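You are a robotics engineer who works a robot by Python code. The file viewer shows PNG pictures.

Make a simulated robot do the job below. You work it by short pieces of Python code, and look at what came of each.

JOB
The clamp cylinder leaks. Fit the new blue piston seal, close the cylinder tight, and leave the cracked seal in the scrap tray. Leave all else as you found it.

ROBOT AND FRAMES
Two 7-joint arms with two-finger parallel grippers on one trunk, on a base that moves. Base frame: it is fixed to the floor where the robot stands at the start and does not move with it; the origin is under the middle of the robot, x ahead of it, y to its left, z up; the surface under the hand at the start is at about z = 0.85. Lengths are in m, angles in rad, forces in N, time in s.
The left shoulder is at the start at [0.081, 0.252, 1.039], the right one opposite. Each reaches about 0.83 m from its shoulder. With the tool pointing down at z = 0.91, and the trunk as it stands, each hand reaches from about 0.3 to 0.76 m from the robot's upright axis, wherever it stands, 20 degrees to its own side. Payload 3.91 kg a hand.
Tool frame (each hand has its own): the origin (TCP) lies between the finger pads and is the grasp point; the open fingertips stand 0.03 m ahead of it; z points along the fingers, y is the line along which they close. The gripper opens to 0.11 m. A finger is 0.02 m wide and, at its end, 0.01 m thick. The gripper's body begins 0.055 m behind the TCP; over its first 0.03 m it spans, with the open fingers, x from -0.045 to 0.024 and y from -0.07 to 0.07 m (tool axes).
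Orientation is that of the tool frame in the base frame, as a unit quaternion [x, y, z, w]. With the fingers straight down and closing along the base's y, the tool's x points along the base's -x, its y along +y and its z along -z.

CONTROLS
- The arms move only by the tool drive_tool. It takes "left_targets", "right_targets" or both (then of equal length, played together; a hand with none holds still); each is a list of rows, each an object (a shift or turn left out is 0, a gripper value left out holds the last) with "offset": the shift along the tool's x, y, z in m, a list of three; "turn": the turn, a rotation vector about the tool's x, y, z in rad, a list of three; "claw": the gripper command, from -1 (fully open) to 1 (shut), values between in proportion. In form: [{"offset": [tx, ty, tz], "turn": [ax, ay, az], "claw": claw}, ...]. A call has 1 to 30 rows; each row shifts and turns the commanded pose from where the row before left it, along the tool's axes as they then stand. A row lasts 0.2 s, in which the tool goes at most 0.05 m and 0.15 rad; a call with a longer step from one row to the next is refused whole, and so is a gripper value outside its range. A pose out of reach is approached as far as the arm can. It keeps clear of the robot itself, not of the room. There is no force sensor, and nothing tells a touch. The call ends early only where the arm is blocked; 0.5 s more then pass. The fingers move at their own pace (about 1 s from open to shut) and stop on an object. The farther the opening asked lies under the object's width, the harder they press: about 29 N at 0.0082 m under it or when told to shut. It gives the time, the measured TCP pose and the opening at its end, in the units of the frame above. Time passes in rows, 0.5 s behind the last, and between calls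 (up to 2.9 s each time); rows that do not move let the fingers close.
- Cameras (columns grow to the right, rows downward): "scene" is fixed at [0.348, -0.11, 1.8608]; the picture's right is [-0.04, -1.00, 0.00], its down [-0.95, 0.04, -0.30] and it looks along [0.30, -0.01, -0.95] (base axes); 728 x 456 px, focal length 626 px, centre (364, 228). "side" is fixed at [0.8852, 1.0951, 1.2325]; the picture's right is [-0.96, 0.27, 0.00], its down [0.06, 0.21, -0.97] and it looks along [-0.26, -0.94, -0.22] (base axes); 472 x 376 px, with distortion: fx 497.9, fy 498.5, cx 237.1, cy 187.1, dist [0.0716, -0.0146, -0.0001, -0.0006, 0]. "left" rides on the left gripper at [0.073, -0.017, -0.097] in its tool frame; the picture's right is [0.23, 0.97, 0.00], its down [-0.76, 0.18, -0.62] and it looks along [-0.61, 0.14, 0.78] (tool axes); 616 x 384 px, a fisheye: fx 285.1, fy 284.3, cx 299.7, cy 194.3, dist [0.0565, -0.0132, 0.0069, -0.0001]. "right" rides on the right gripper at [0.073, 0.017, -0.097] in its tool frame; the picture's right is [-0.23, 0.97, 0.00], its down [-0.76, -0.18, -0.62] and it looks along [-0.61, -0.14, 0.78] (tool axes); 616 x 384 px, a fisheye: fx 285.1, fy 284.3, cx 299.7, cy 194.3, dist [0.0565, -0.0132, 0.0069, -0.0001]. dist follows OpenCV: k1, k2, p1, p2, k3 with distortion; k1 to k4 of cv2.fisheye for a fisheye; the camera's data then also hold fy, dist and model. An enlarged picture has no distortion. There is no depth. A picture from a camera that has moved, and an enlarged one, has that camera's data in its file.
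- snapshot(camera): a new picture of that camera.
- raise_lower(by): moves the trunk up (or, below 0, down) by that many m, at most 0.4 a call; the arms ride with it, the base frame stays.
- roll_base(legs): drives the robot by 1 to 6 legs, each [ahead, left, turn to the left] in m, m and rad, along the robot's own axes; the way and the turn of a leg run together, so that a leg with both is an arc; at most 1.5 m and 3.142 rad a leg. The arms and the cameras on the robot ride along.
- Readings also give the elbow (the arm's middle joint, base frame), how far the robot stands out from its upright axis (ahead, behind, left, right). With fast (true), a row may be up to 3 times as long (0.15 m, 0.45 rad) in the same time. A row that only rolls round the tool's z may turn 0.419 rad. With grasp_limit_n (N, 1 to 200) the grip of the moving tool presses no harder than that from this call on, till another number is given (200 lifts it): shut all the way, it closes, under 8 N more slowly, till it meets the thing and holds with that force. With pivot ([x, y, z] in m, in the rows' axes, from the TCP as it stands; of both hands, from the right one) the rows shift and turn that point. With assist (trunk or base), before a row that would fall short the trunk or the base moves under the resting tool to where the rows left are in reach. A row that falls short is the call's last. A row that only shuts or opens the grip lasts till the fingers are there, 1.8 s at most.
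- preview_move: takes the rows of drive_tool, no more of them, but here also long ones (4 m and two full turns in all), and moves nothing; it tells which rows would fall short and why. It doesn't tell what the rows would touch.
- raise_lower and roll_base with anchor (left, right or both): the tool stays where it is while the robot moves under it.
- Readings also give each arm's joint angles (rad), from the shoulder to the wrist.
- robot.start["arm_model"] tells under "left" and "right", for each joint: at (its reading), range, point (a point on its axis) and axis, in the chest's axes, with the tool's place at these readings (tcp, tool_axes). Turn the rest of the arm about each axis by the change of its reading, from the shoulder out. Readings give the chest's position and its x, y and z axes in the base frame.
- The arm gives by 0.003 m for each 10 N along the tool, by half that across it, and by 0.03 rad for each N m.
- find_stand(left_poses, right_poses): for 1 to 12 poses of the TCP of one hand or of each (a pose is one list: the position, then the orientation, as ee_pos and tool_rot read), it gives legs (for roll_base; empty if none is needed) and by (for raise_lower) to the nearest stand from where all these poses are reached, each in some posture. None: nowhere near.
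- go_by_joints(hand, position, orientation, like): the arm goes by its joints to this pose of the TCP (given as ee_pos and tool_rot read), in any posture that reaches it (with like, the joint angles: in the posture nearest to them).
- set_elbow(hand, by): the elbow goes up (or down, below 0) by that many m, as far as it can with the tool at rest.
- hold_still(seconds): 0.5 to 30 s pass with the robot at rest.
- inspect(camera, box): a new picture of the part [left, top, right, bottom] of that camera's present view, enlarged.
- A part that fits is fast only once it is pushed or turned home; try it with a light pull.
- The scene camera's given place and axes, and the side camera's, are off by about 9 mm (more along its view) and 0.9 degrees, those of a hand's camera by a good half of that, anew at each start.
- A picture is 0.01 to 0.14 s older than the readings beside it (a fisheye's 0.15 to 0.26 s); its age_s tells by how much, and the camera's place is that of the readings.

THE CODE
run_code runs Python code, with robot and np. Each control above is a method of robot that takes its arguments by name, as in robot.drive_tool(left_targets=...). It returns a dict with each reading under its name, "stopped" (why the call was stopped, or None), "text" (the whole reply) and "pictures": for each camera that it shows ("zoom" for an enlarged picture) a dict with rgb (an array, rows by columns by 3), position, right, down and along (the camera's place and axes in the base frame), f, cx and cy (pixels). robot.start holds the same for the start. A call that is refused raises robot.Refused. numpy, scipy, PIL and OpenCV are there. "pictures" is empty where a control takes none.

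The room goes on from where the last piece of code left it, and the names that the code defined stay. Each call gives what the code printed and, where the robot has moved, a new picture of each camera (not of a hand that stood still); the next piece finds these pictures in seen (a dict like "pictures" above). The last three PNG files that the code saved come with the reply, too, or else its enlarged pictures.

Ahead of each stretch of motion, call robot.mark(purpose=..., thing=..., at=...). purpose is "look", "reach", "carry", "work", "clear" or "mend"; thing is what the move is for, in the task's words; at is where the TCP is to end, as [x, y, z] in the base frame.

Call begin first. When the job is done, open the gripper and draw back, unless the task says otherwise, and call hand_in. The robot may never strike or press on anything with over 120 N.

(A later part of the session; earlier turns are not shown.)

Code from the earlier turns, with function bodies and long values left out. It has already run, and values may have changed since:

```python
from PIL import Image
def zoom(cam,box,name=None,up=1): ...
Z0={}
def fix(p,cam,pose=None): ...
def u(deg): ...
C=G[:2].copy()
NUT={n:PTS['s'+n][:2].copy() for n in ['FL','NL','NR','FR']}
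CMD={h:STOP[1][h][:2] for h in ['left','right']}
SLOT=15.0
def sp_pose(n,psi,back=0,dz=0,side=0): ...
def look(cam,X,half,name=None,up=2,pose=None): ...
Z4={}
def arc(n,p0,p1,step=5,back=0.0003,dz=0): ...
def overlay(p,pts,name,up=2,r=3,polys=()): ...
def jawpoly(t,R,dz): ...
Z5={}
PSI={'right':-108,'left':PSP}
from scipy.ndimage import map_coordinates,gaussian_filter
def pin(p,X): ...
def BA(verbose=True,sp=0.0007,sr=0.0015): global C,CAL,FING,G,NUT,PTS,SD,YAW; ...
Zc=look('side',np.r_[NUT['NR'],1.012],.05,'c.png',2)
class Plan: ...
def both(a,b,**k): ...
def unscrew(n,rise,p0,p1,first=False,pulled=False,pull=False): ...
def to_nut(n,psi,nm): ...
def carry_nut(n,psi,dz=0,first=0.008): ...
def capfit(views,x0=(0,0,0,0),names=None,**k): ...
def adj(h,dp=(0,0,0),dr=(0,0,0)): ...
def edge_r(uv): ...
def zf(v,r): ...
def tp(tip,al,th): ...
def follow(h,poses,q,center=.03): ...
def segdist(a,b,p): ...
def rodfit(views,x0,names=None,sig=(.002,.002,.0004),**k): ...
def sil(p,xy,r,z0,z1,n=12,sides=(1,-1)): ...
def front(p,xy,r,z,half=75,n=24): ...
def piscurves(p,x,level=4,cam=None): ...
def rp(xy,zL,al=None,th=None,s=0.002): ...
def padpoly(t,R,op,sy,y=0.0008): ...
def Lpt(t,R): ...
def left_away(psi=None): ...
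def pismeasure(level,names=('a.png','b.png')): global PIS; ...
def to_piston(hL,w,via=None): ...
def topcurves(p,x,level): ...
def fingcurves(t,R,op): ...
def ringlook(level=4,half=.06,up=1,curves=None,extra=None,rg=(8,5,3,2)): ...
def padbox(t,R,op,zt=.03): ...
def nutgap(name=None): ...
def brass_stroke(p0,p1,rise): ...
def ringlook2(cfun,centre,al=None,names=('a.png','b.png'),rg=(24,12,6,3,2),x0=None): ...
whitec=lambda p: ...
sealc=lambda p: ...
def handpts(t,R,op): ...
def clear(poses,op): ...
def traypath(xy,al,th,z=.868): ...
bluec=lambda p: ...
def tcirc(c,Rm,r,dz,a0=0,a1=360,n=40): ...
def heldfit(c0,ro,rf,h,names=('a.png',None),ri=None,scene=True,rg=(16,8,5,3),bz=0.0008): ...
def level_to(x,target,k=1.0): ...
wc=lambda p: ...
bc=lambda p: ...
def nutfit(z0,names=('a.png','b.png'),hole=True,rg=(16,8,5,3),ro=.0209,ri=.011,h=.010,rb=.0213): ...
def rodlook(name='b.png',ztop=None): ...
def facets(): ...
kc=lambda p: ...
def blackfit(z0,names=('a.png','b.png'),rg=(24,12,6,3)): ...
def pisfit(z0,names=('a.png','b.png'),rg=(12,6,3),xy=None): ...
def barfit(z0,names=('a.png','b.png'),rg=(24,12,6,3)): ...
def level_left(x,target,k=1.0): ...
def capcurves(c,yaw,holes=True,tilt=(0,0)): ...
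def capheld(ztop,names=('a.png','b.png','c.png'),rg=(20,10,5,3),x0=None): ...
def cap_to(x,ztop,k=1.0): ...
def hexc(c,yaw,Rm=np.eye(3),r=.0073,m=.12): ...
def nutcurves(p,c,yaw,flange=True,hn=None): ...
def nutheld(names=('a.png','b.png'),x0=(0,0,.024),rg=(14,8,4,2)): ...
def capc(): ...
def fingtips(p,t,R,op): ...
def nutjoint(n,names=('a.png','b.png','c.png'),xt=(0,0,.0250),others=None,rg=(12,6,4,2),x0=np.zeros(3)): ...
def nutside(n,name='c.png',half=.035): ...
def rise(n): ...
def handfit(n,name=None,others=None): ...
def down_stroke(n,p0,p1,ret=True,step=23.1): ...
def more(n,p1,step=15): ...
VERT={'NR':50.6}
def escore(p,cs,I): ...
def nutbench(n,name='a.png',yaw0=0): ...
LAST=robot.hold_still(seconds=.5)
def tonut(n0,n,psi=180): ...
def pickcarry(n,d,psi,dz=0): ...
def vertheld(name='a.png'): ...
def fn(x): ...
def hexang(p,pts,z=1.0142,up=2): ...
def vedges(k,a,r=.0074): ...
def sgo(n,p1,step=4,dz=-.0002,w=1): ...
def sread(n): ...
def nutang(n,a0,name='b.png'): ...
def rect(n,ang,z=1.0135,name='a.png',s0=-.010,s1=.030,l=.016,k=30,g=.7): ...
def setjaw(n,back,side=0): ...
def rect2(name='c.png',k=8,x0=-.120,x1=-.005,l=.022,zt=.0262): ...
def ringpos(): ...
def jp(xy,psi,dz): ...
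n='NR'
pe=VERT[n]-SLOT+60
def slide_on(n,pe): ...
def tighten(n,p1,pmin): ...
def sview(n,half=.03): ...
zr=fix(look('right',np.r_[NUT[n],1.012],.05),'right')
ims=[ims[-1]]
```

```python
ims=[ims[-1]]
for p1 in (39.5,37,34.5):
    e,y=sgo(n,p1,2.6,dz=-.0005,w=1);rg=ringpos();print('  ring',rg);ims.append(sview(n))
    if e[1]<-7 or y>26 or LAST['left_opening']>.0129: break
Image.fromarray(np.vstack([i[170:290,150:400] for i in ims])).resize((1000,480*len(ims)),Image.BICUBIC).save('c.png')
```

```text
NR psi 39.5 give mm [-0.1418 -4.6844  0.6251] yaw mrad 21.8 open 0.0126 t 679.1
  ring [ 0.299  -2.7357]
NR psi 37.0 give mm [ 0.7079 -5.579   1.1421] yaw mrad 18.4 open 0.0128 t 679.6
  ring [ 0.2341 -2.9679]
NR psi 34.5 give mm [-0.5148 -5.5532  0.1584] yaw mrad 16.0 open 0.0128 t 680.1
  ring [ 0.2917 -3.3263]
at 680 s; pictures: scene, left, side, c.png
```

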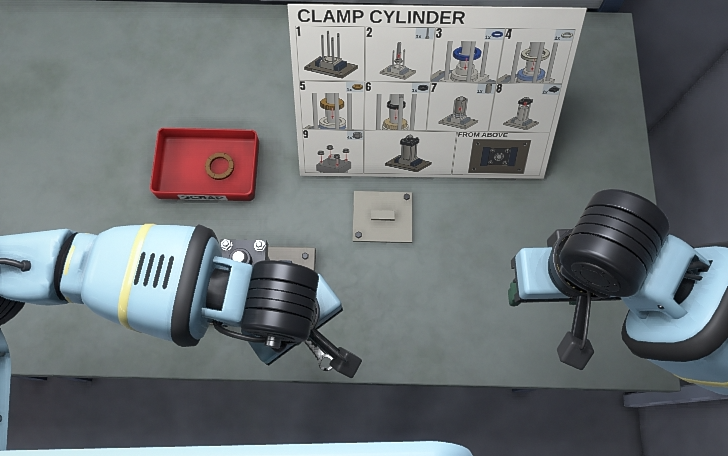

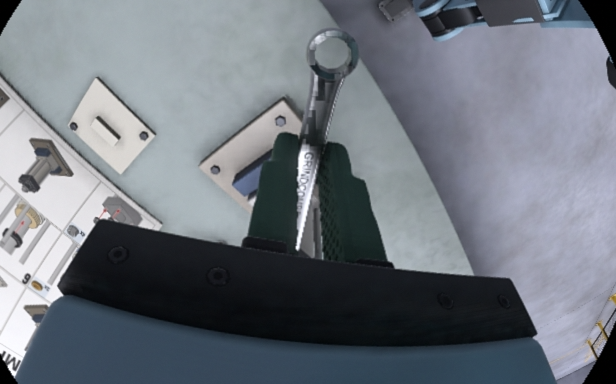

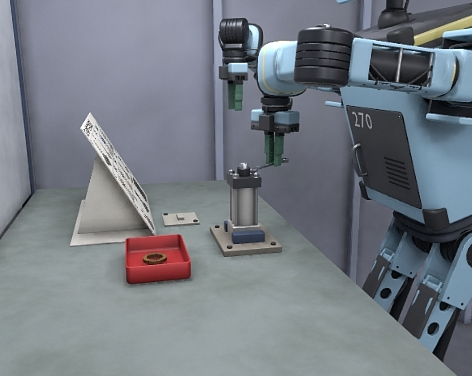

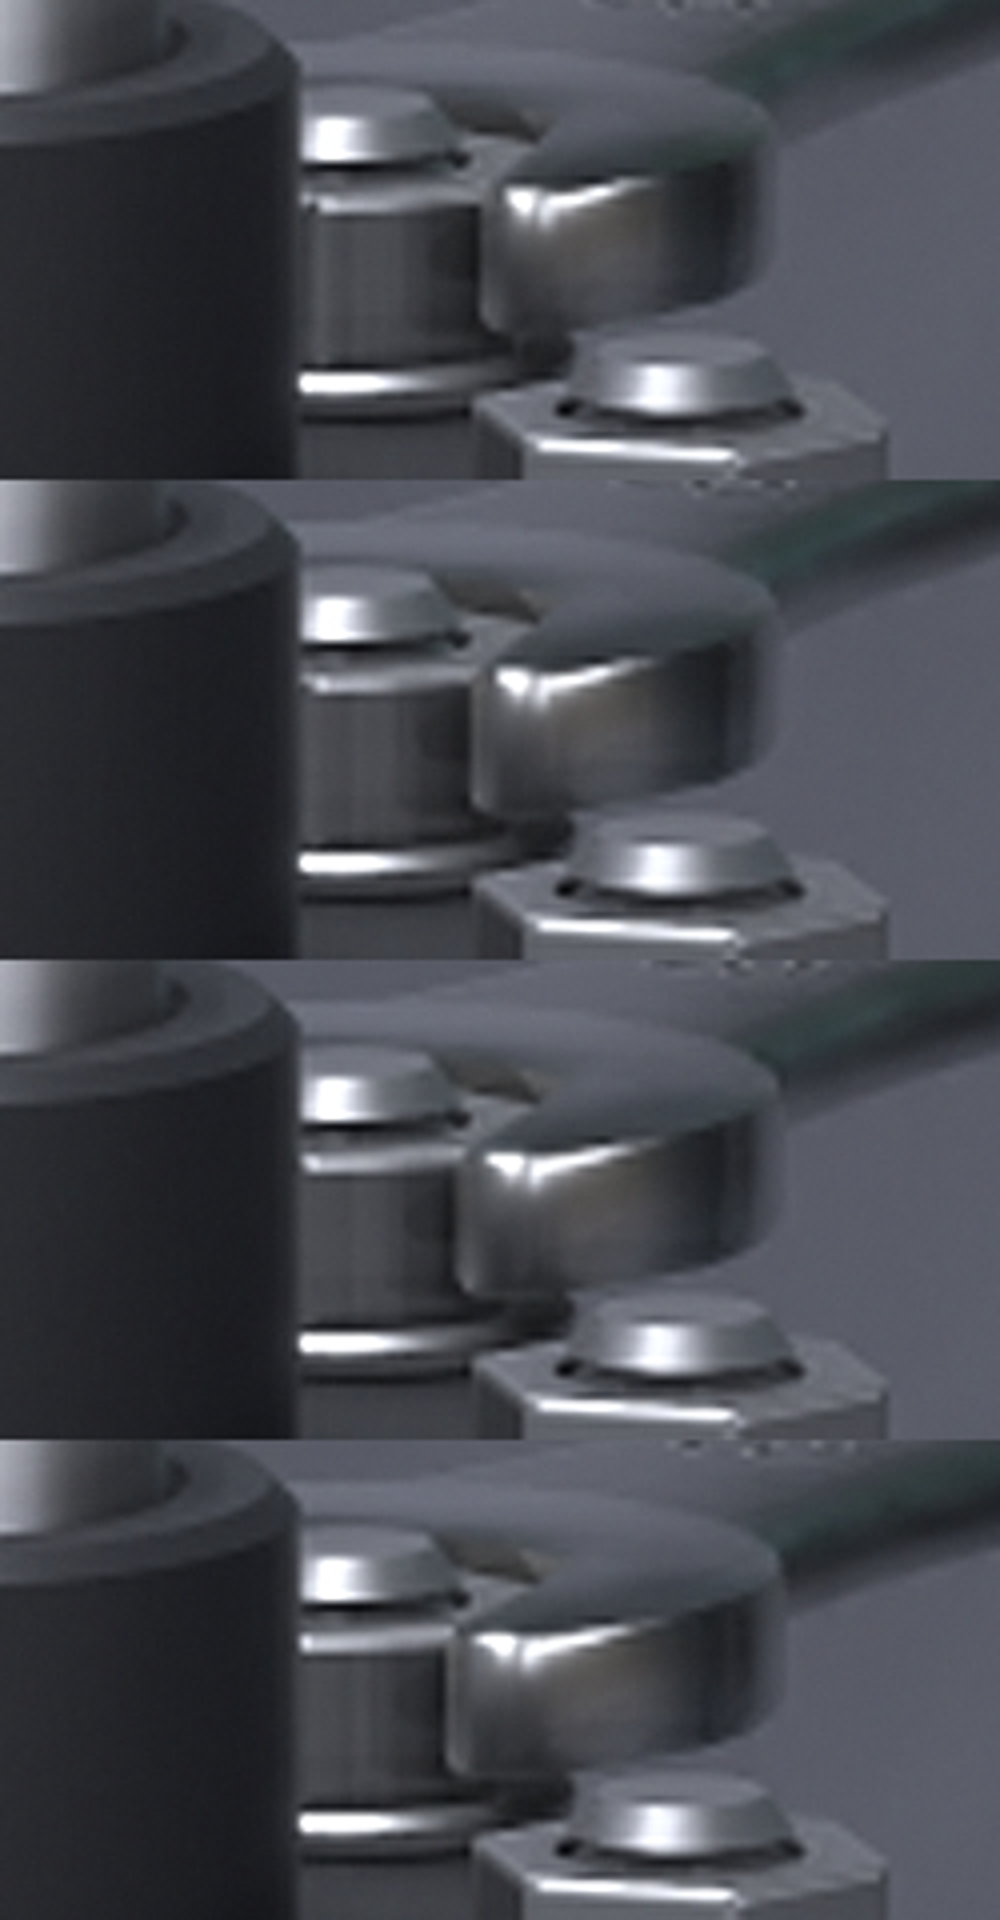

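```python
L=[]
for k,v in list(globals().items()):
    if isinstance(v,dict) and 'rgb' in v: L.append((k,v))
    elif isinstance(v,dict):
        for kk,w in v.items():
            if isinstance(w,dict) and 'rgb' in w: L.append((k+'.'+str(kk),w))
S=[(k,v) for k,v in L if 'position' in v and abs(v['position'][1]-1.095)<.03]
print([(k,int(v['f'])) for k,v in S])
import cv2
tiles=[]
for k,v in S:
    im=cv2.resize(v['rgb'],(236,188),interpolation=cv2.INTER_AREA).copy();cv2.putText(im,k,(3,14),0,.5,(255,255,0),1);tiles.append(im)
while len(tiles)%5: tiles.append(np.zeros_like(tiles[0]))
Image.fromarray(np.vstack([np.hstack(tiles[i:i+5]) for i in range(0,len(tiles),5)])).save('a.png')
```

```text
[('seen.side', 497), ('Z0.si_top', 3359), ('Z0.si_jig', 2613), ('Z0.si_rf', 3440), ('Z0.si_lf', 3249), ('Z0.si_seal', 3367), ('Z0.si_sp', 1965), ('sj', 2613), ('st', 3359), ('ss', 3367), ('s3', 1964), ('ps', 940), ('Z2.s', 1961), ('Z3.s', 1964), ('Z.s', 1964), ('Z4.si', 4353), ('si', 4469), ('Za', 2770), ('zz.side', 5108), ('Z5.si', 3359), ('Zc', 5356), ('Z8.si', 5340), ('Z9.si', 6195), ('Z9.si2', 2346), ('zs', 6703), ('z0', 5067), ('zg', 2084), ('zs2', 2234)]
at 680 s; pictures: a.png
```

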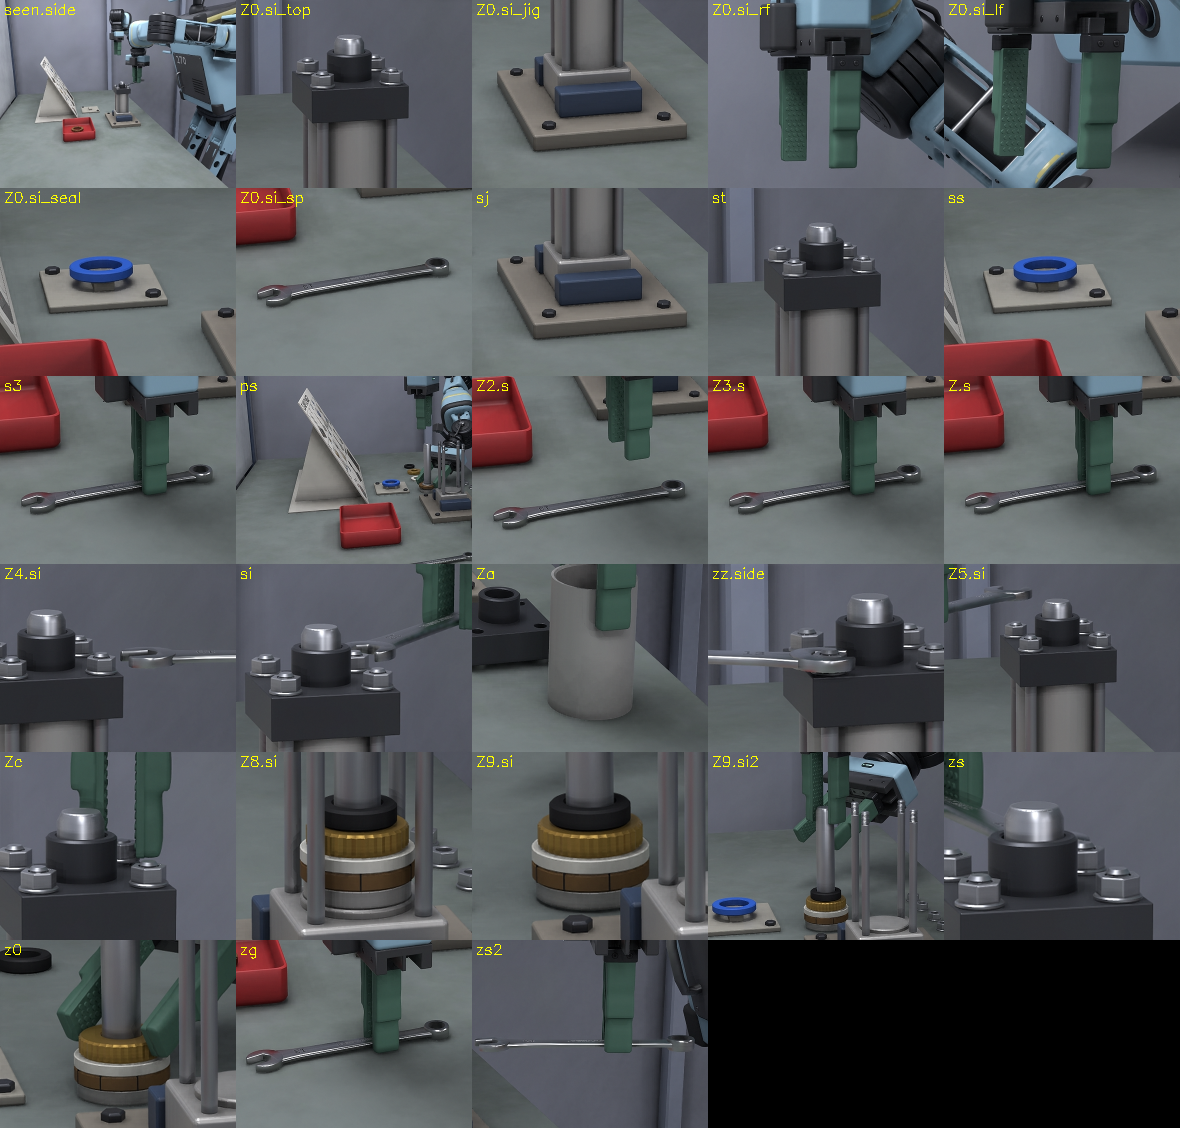

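```python
def vplane(p,n,l=.010,z0=.999,z1=1.019,k=40):
    d=np.array(p['position'])[:2]-NUT[n];d/=np.linalg.norm(d);r=np.array([-d[1],d[0]])
    Z_,L_=np.meshgrid(np.arange(z1,z0,-.001/k),np.arange(-l,l,.001/k),indexing='ij')
    X=np.c_[NUT[n]+L_.reshape(-1,1)*r,Z_.ravel()];U=pin(p,X)
    return map_coordinates(p['rgb'].astype(float).mean(2),[U[:,1]-.5,U[:,0]-.5],order=3,mode='nearest').reshape(Z_.shape)
now1=zoom('side',[208,148,278,204]);now2=look('side',np.r_[C,1.012],.06)
raw={'orig':Z0['si_top'],'orig4':Z4['si'],'loose':Z5['si'],'looseC':Zc,'now1':now1,'now2':now2}
print({k:(np.round(v['position'],4).tolist(),int(v['f'])) for k,v in raw.items()})
PP={k:(fix(v,'side') if np.linalg.norm(np.array(v['position'])-[0.8852,1.0951,1.2325])<2e-4 else v) for k,v in raw.items()}
V={(k,n_):vplane(p,n_) for k,p in PP.items() for n_ in NUT}
Image.fromarray(np.vstack([np.hstack([V[k,n_][::3,::3] for k in PP]) for n_ in ('FL','NL','NR','FR')]).clip(0,255).astype(np.uint8)).save('a.png')
```

```text
{'orig': ([0.8852, 1.0951, 1.2325], 3359), 'orig4': ([0.8852, 1.0951, 1.2325], 4353), 'loose': ([0.8852, 1.0951, 1.2325], 3359), 'looseC': ([0.8852, 1.0951, 1.2325], 5356), 'now1': ([0.8852, 1.0951, 1.2325], 3351), 'now2': ([0.8852, 1.0951, 1.2325], 4353)}
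at 680 s; pictures: a.png
```

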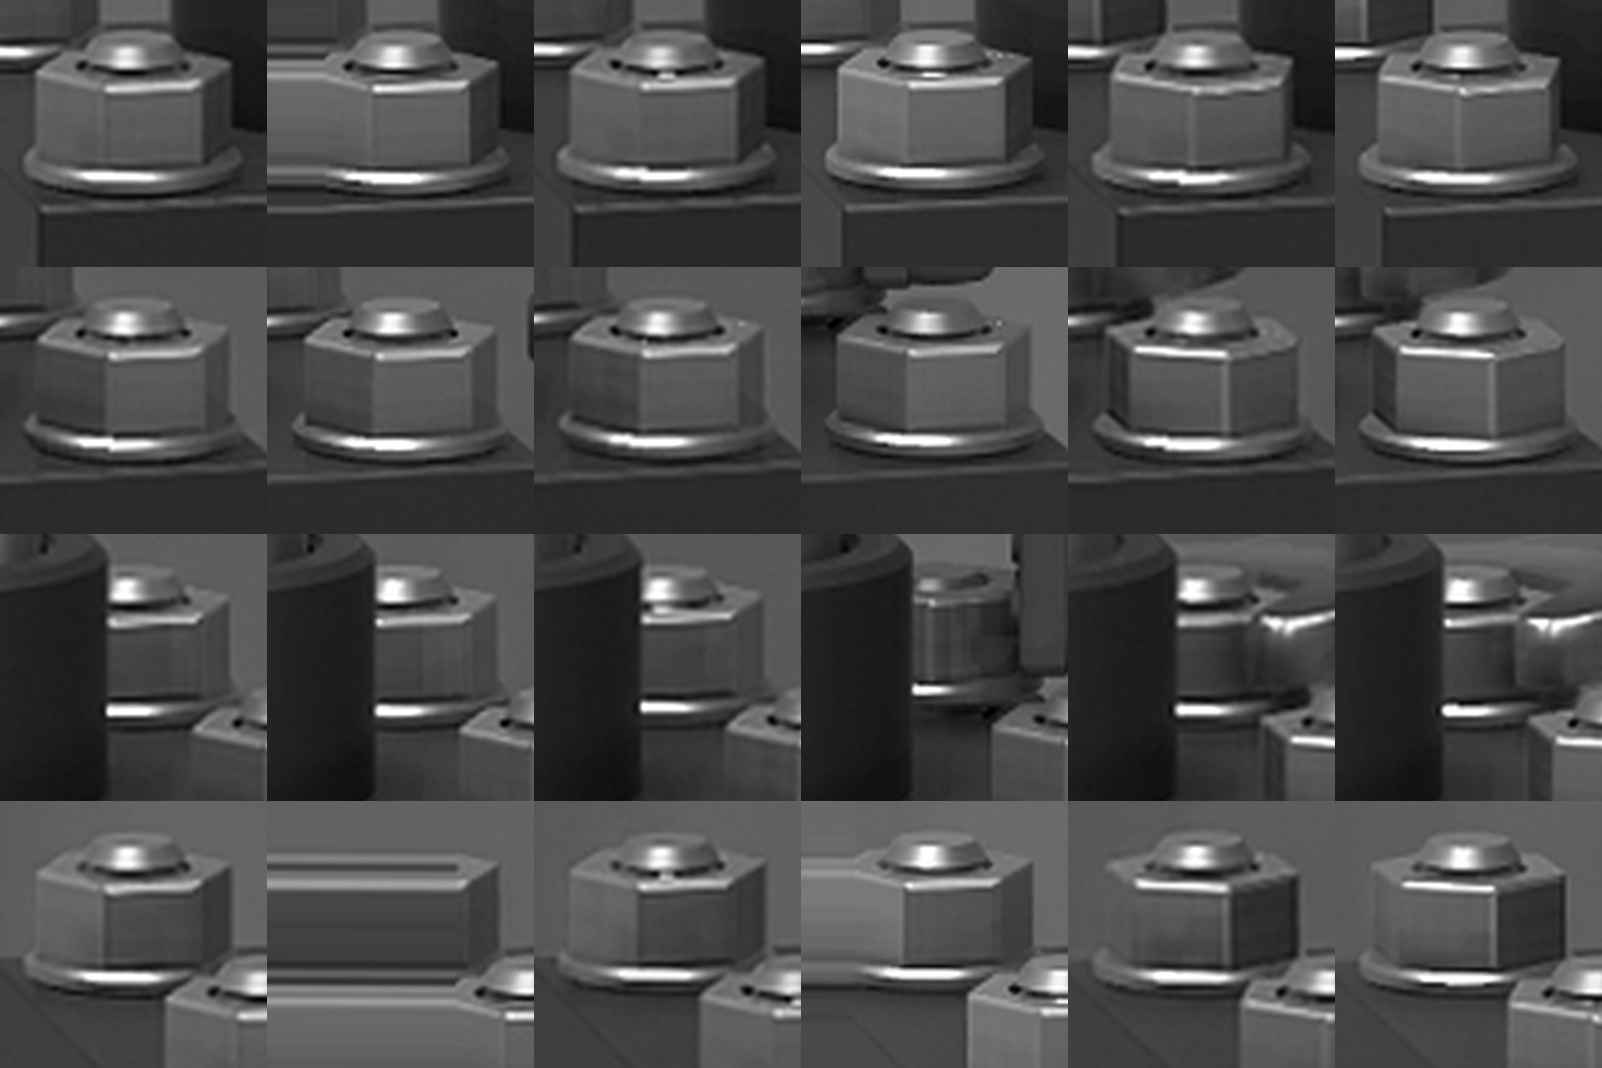

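```python
def feat(v,l0,l1):
    pr=v[:,int((10+l0)*40):int((10+l1)*40)].mean(1);zz=1.019-np.arange(len(pr))/40000
    def peak(a,b):
        m=(zz<b)&(zz>a);p=pr[m];w=np.clip(p-(p.max()+np.median(p))/2,0,None);return (zz[m]*w).sum()/w.sum()*1e3
    return peak(1.0145,1.0163),peak(1.0045,1.0072)
for n_ in ('FL','NL','NR','FR'):
    print(n_,{k:tuple(np.round([feat(V[k,n_],-1,1.5)[0]-1015,feat(V[k,n_],-1.5,2.2)[1]-1005],3).tolist()) for k in PP})
```

```text
FL {'orig': (-0.014, 0.763), 'orig4': (-0.063, 0.68), 'loose': (-0.049, 0.85), 'looseC': (-0.245, 1.032), 'now1': (-0.072, 0.657), 'now2': (-0.042, 0.63)}
NL {'orig': (-0.009, 0.709), 'orig4': (0.169, 0.703), 'loose': (-0.045, 0.897), 'looseC': (0.306, 1.004), 'now1': (-0.019, 0.688), 'now2': (-0.032, 0.64)}
NR {'orig': (-0.119, 0.762), 'orig4': (-0.066, 0.752), 'loose': (-0.324, 1.039), 'looseC': (0.119, 2.129), 'now1': (-0.387, 0.827), 'now2': (-0.006, 0.725)}
FR {'orig': (0.042, 0.807), 'orig4': (-0.3, -0.169), 'loose': (0.064, 0.995), 'looseC': (-0.457, 1.048), 'now1': (-0.183, 0.808), 'now2': (-0.096, 0.713)}
at 680 s; pictures: none, as the robot has not moved
```

```python
ims=[sview(n)]
for p1 in (32,29.5):
    e,y=sgo(n,p1,2.6,dz=-.0005,w=2);rg=ringpos();print('  ring',rg);ims.append(sview(n))
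    if e[1]<-7 or y>26 or LAST['left_opening']>.0132: break
Image.fromarray(np.vstack([i[130:290,150:472] for i in ims])).resize((1288,640*len(ims)),Image.BICUBIC).save('c.png')
```

```text
NR psi 32.0 give mm [ 0.5518 -4.9348 -0.465 ] yaw mrad 17.1 open 0.0128 t 680.8
  ring [ 0.2767 -3.191 ]
NR psi 29.5 give mm [ 0.2057 -5.5505  0.2017] yaw mrad 19.8 open 0.0128 t 681.5
  ring [ 0.3248 -3.1653]
at 682 s; pictures: scene, left, side, c.png
```

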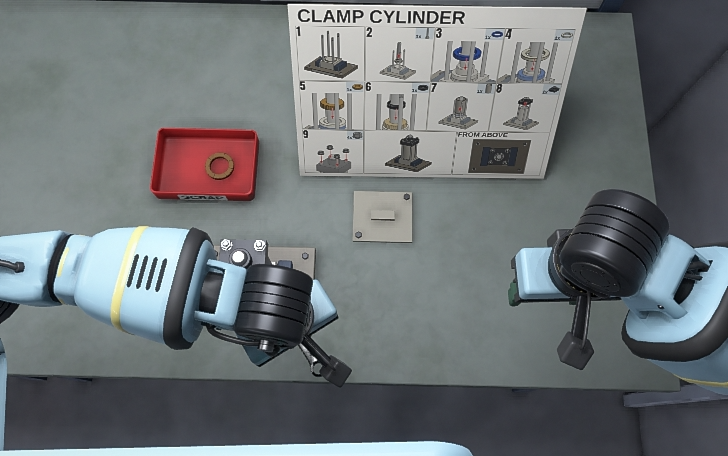

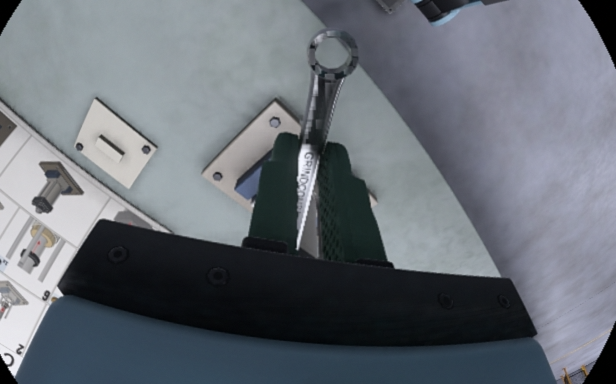

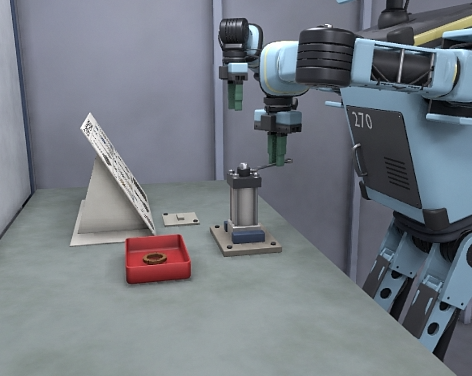

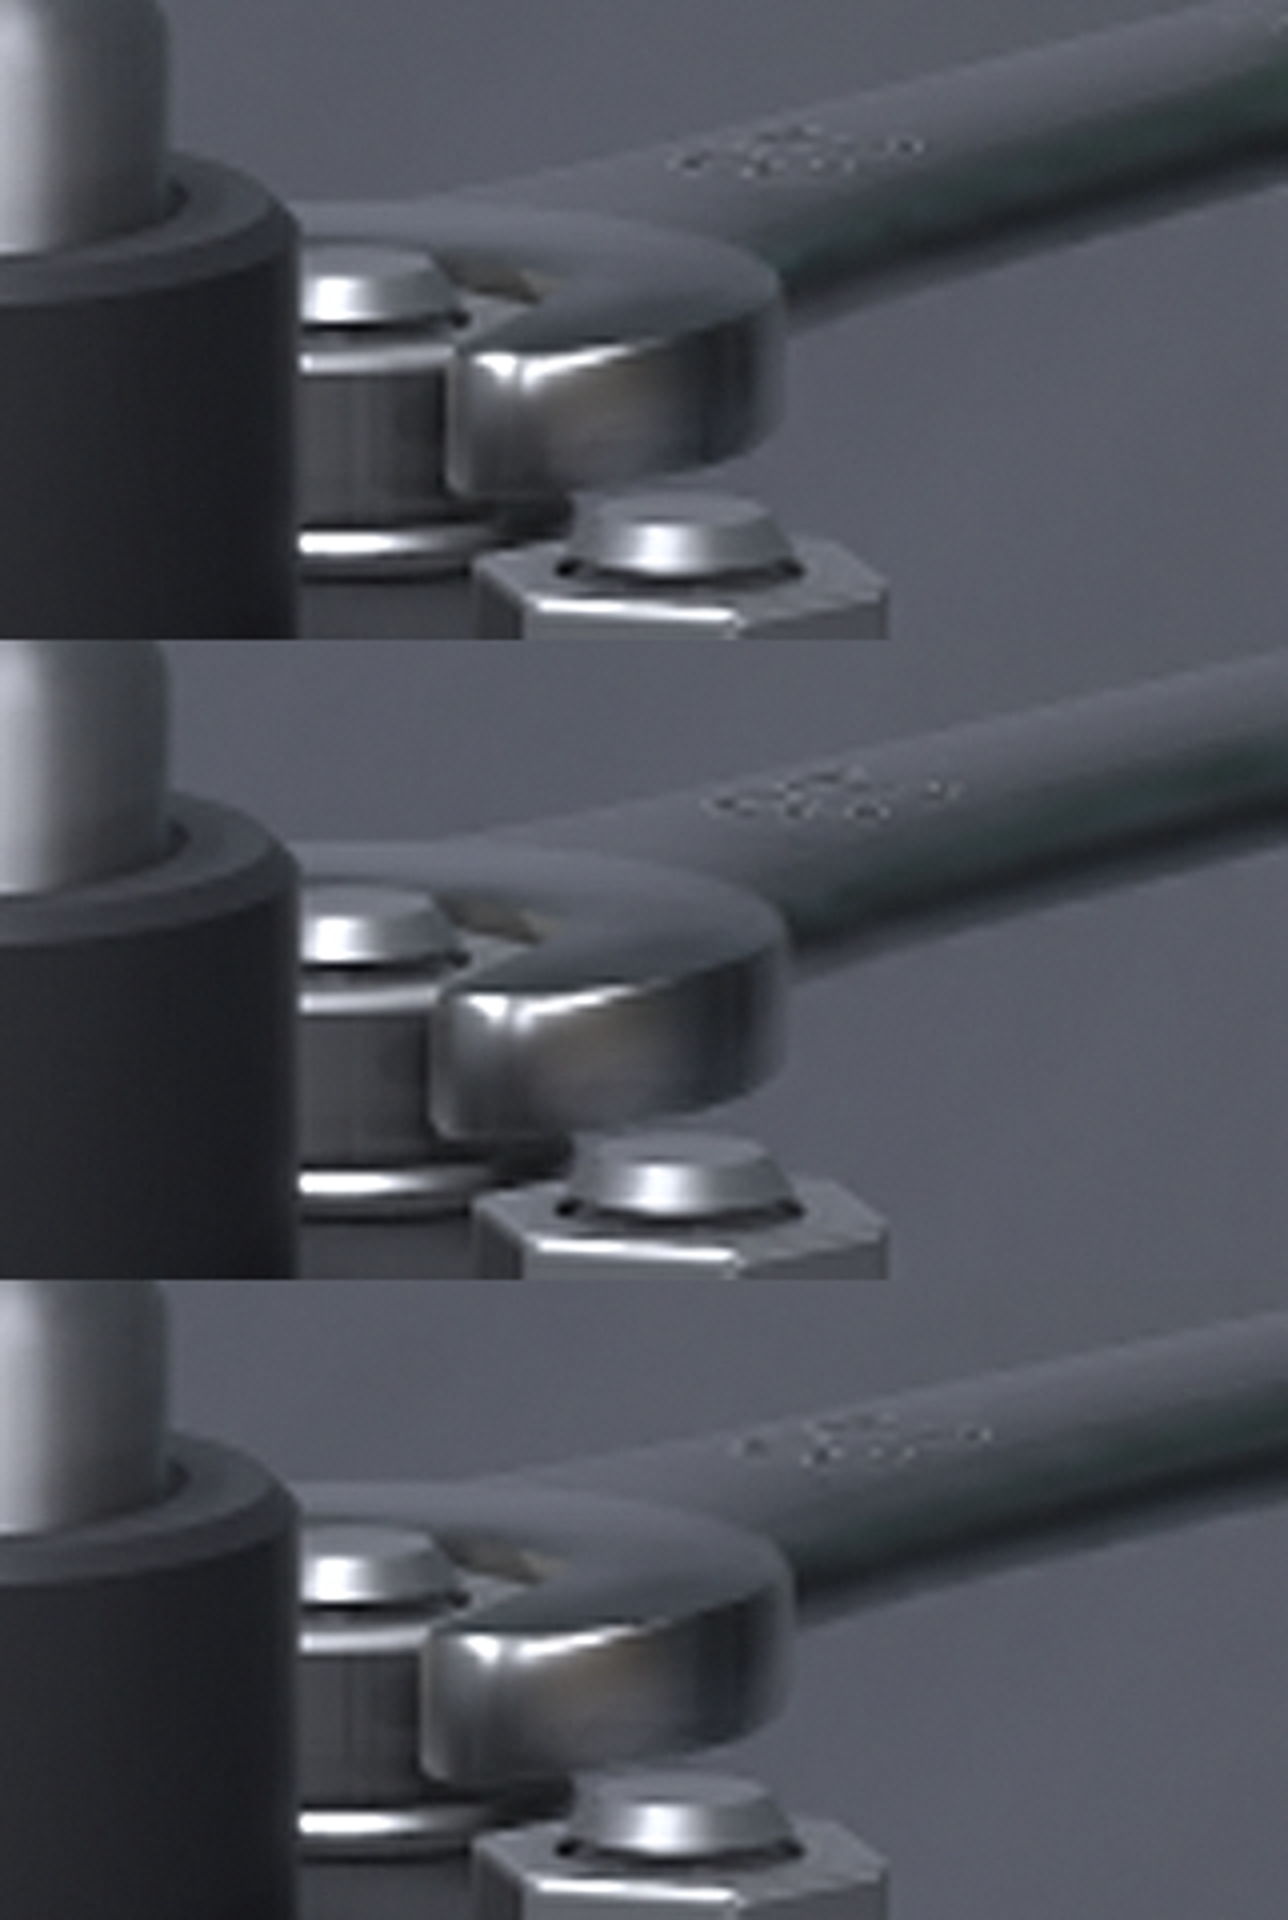

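```python
pr=34.5
robot.mark(purpose='clear',thing='cap nut, with the spanner',at=list(sp_pose(n,pr,.022)[0]))
a=Plan('left');a.add(arc(n,PSI['left'],pr,2.6,back=.0003,dz=-.0005)).wait().to(*sp_pose(n,pr,.010,0),n=2).to(*sp_pose(n,pr,.021,0),n=1);a.psi=pr;a.go(quiet=True);e,y=sread(n)
assert abs(e[0])<3.5
n='FR';pe=VERT[n]-SLOT+120
robot.mark(purpose='carry',thing='spanner',at=list(sp_pose(n,pe,.019)[0]))
a=Plan('left');a.to(*jp([.543,.004],38,.014),n=1).to(*jp([.583,-.008],85,.016)).to(*sp_pose(n,pe,.026,.013)).to(*sp_pose(n,pe,.025,0),n=1).to(*sp_pose(n,pe,.019,-.0005),n=2).wait(2);a.psi=pe;a.go(quiet=True);sread(n)
print('ring',ringpos())
im,S_,L_=rect(n,pe+SLOT,name='a.png')
zs=fix(look('side',np.r_[NUT[n]-.01*u(pe+SLOT),1.012],.04),'side');overlay(zs,[],'b.png',2,polys=[jawpoly(*CMD['left'],0),jawpoly(*CMD['left'],.0053)])
zc=fix(look('scene',np.r_[C,1.0142],.065),'scene');overlay(zc,[],'c.png',2,polys=[jawpoly(*CMD['left'],.0053)])
```

```text
NR psi 34.5 give mm [-0.4796 -1.6677  0.5261] yaw mrad -2.4 open 0.0123 t 683.3
FR psi 135.3 give mm [ 2.7708 -1.8253  1.6778] yaw mrad 0.8 open 0.0123 t 687.3
ring [ 0.1885 -0.9722]
at 687 s; pictures: scene, left, side, a.png, b.png, c.png
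```

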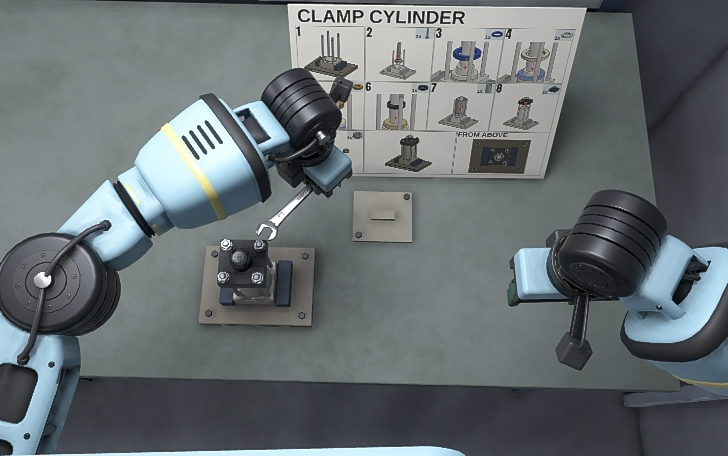

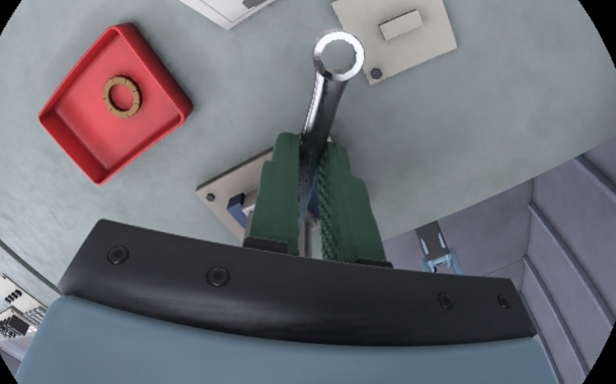

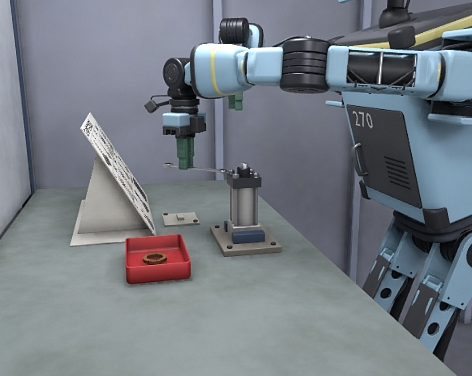

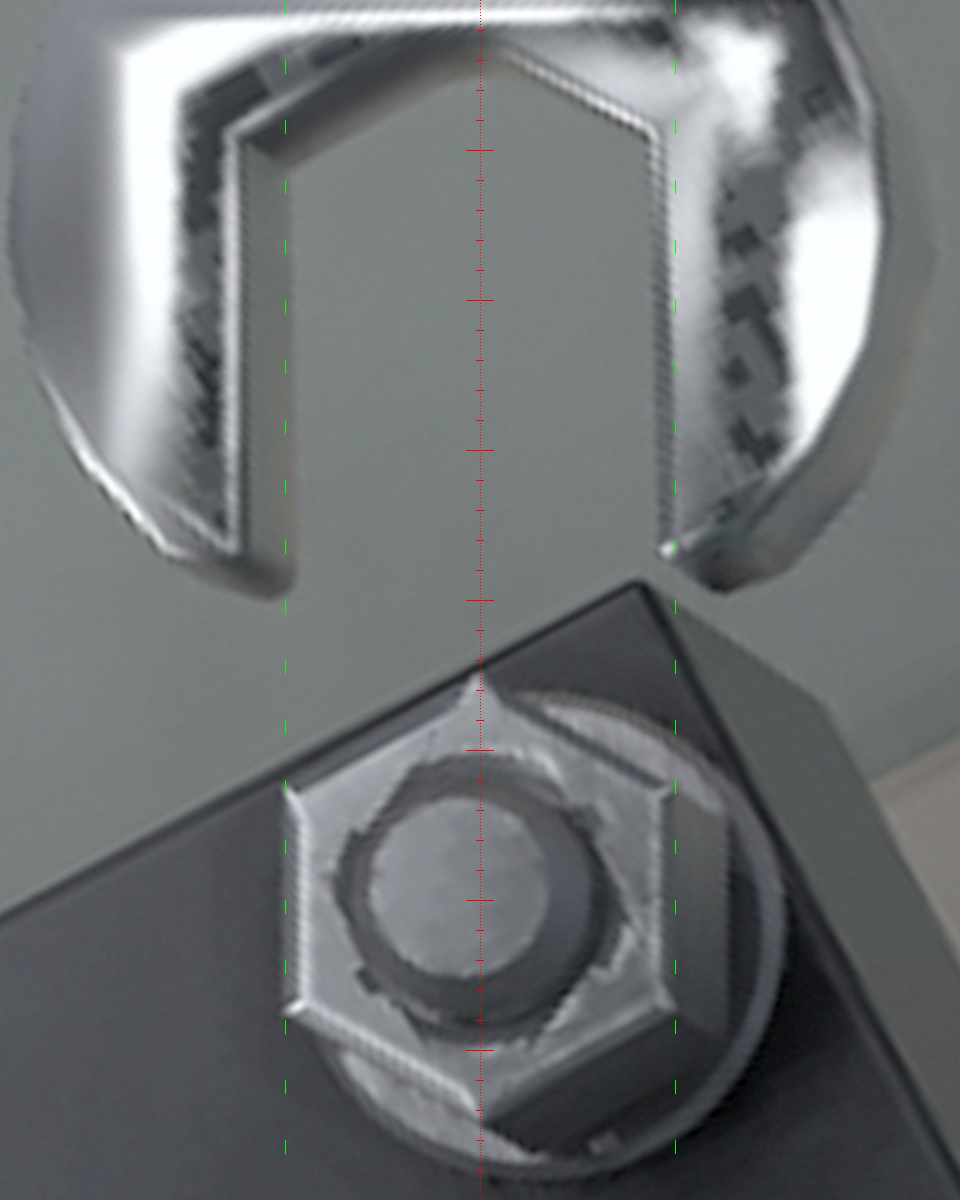

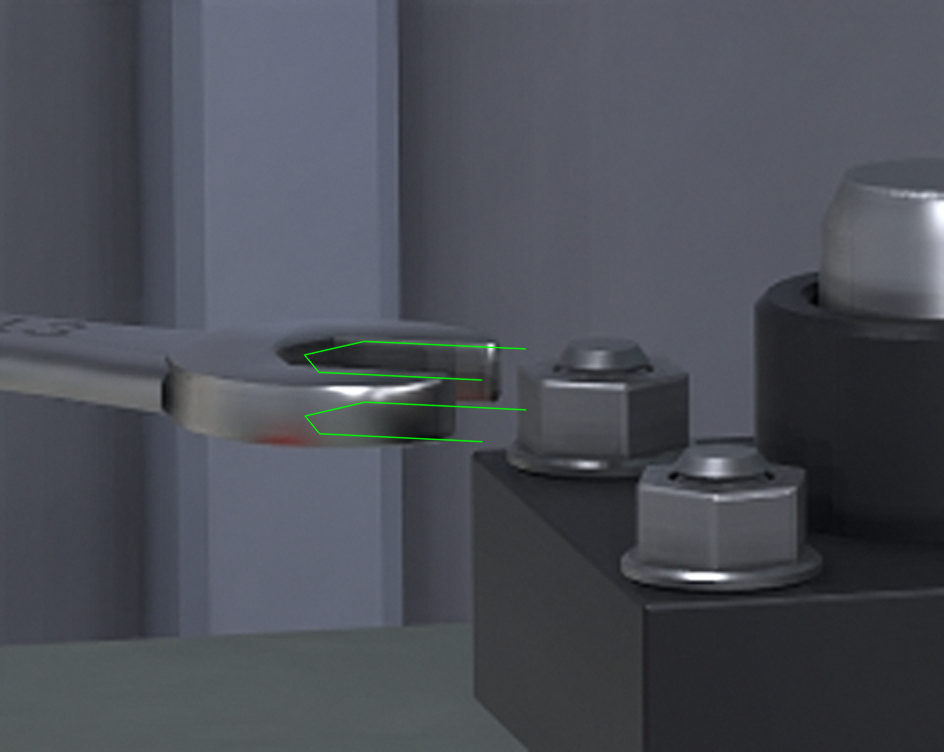

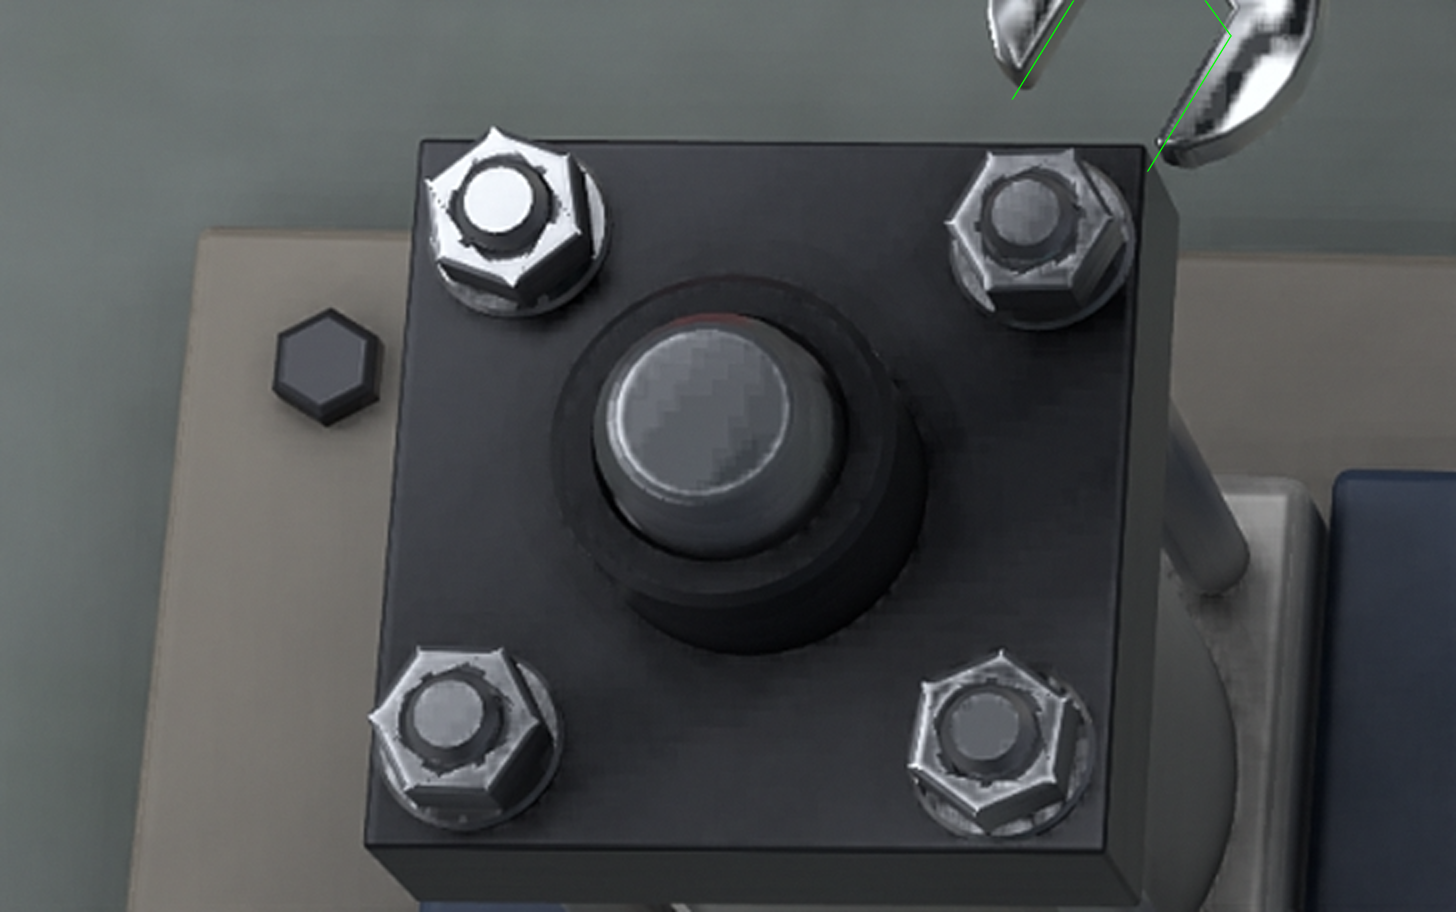

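```python
setjaw(n,.0217,-.00088);adj('left',(0,0,.4))
robot.mark(purpose='work',thing='cap nut, with the spanner',at=list(sp_pose(n,pe)[0]))
a=Plan('left');a.to(*sp_pose(n,pe,.018,-.0005),n=1).to(*sp_pose(n,pe,.015,-.0005),n=1).wait(2);a.go(quiet=True);sread(n)
im,S_,L_=rect(n,pe+SLOT,name='a.png')
```

```text
adj [ 2.7813 -0.5733]
FR psi 135.3 give mm [-1.4369 -0.7394  2.1316] yaw mrad 0.5 open 0.0123 t 688.2
at 688 s; pictures: scene, left, side, a.png
```

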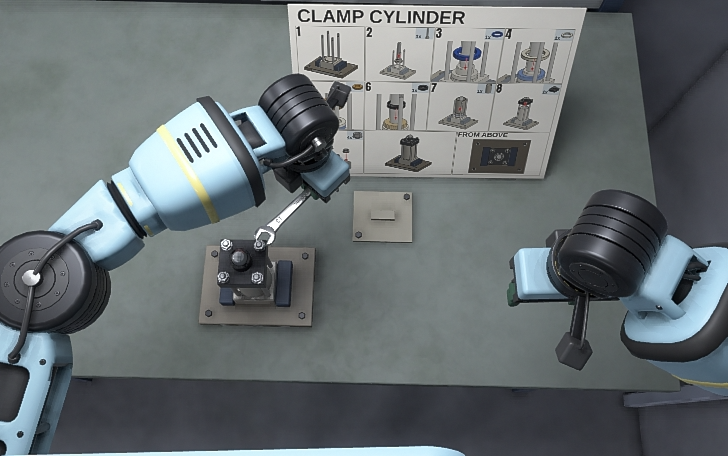

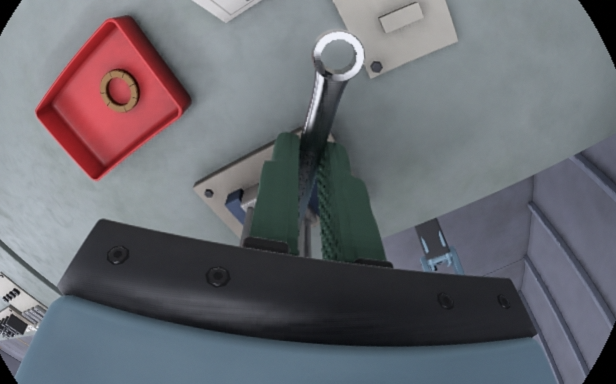

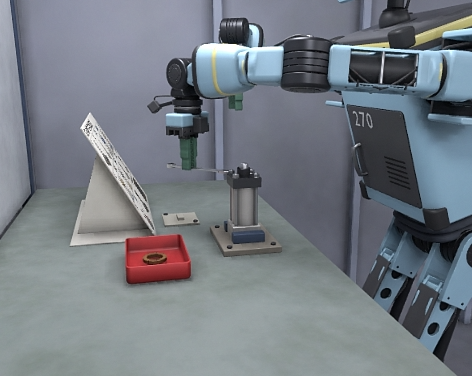

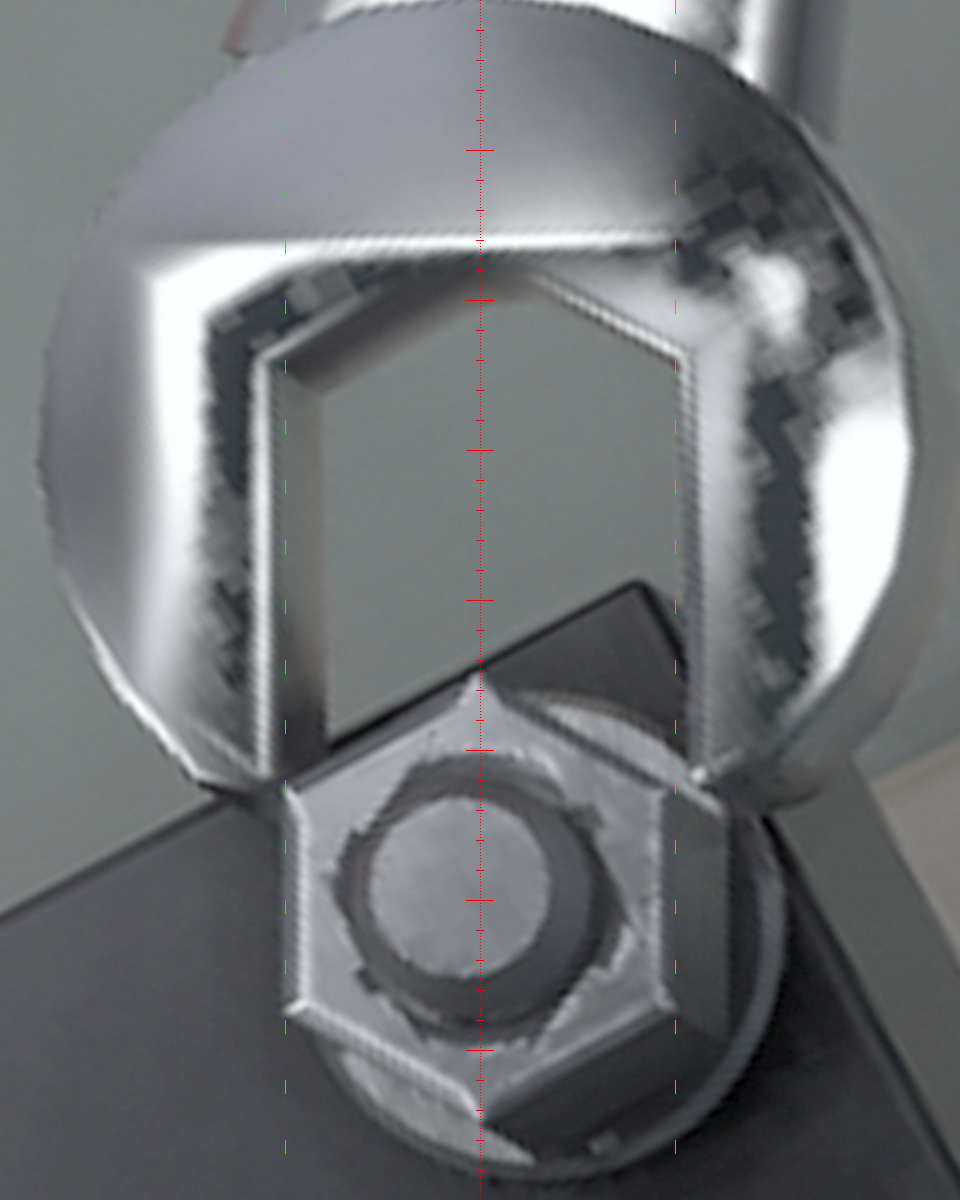

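```python
setjaw(n,.0144,0)
slide_on(n,pe)
ims=[rect2()]
for p1 in (91,84,79.5,75.5):
    e,y=sgo(n,p1,4.5 if p1>90 else 2.4,dz=-.0005,w=1);rg=ringpos();print('  ring',rg);ims.append(rect2())
    if e[1]<-6.8 or y>27 or LAST['left_opening']>.0131: break
Image.fromarray(np.vstack(ims)).save('a.png')
zs=fix(look('side',np.r_[NUT[n],1.012],.04),'side');overlay(zs,[],'b.png',2,polys=[jawpoly(*CMD['left'],0),jawpoly(*CMD['left'],.0053)])
```

```text
adj [-0.5212  0.2973]
FR psi 135.3 give mm [-1.1798  0.3768  1.0272] yaw mrad -5.2 open 0.0123 t 689.3
FR psi 135.3 give mm [ 1.2296 -1.0183 -0.399 ] yaw mrad -3.4 open 0.0123 t 690.0
FR psi 91.0 give mm [ 0.3302 -2.5931 -0.1562] yaw mrad 19.5 open 0.0122 t 692.3
  ring [ 0.2656 -1.6681]
FR psi 84.0 give mm [ 0.3166 -4.7997  1.6697] yaw mrad 24.3 open 0.0122 t 693.1
  ring [ 0.2728 -1.8435]
FR psi 79.5 give mm [ 0.2458 -4.7798  1.6685] yaw mrad 18.9 open 0.0123 t 694.0
  ring [ 0.2917 -2.0772]
FR psi 75.5 give mm [-0.5389 -4.1404  1.0606] yaw mrad 20.4 open 0.0127 t 694.8
  ring [ 0.3169 -2.2569]
at 695 s; pictures: scene, left, side, a.png, b.png
```

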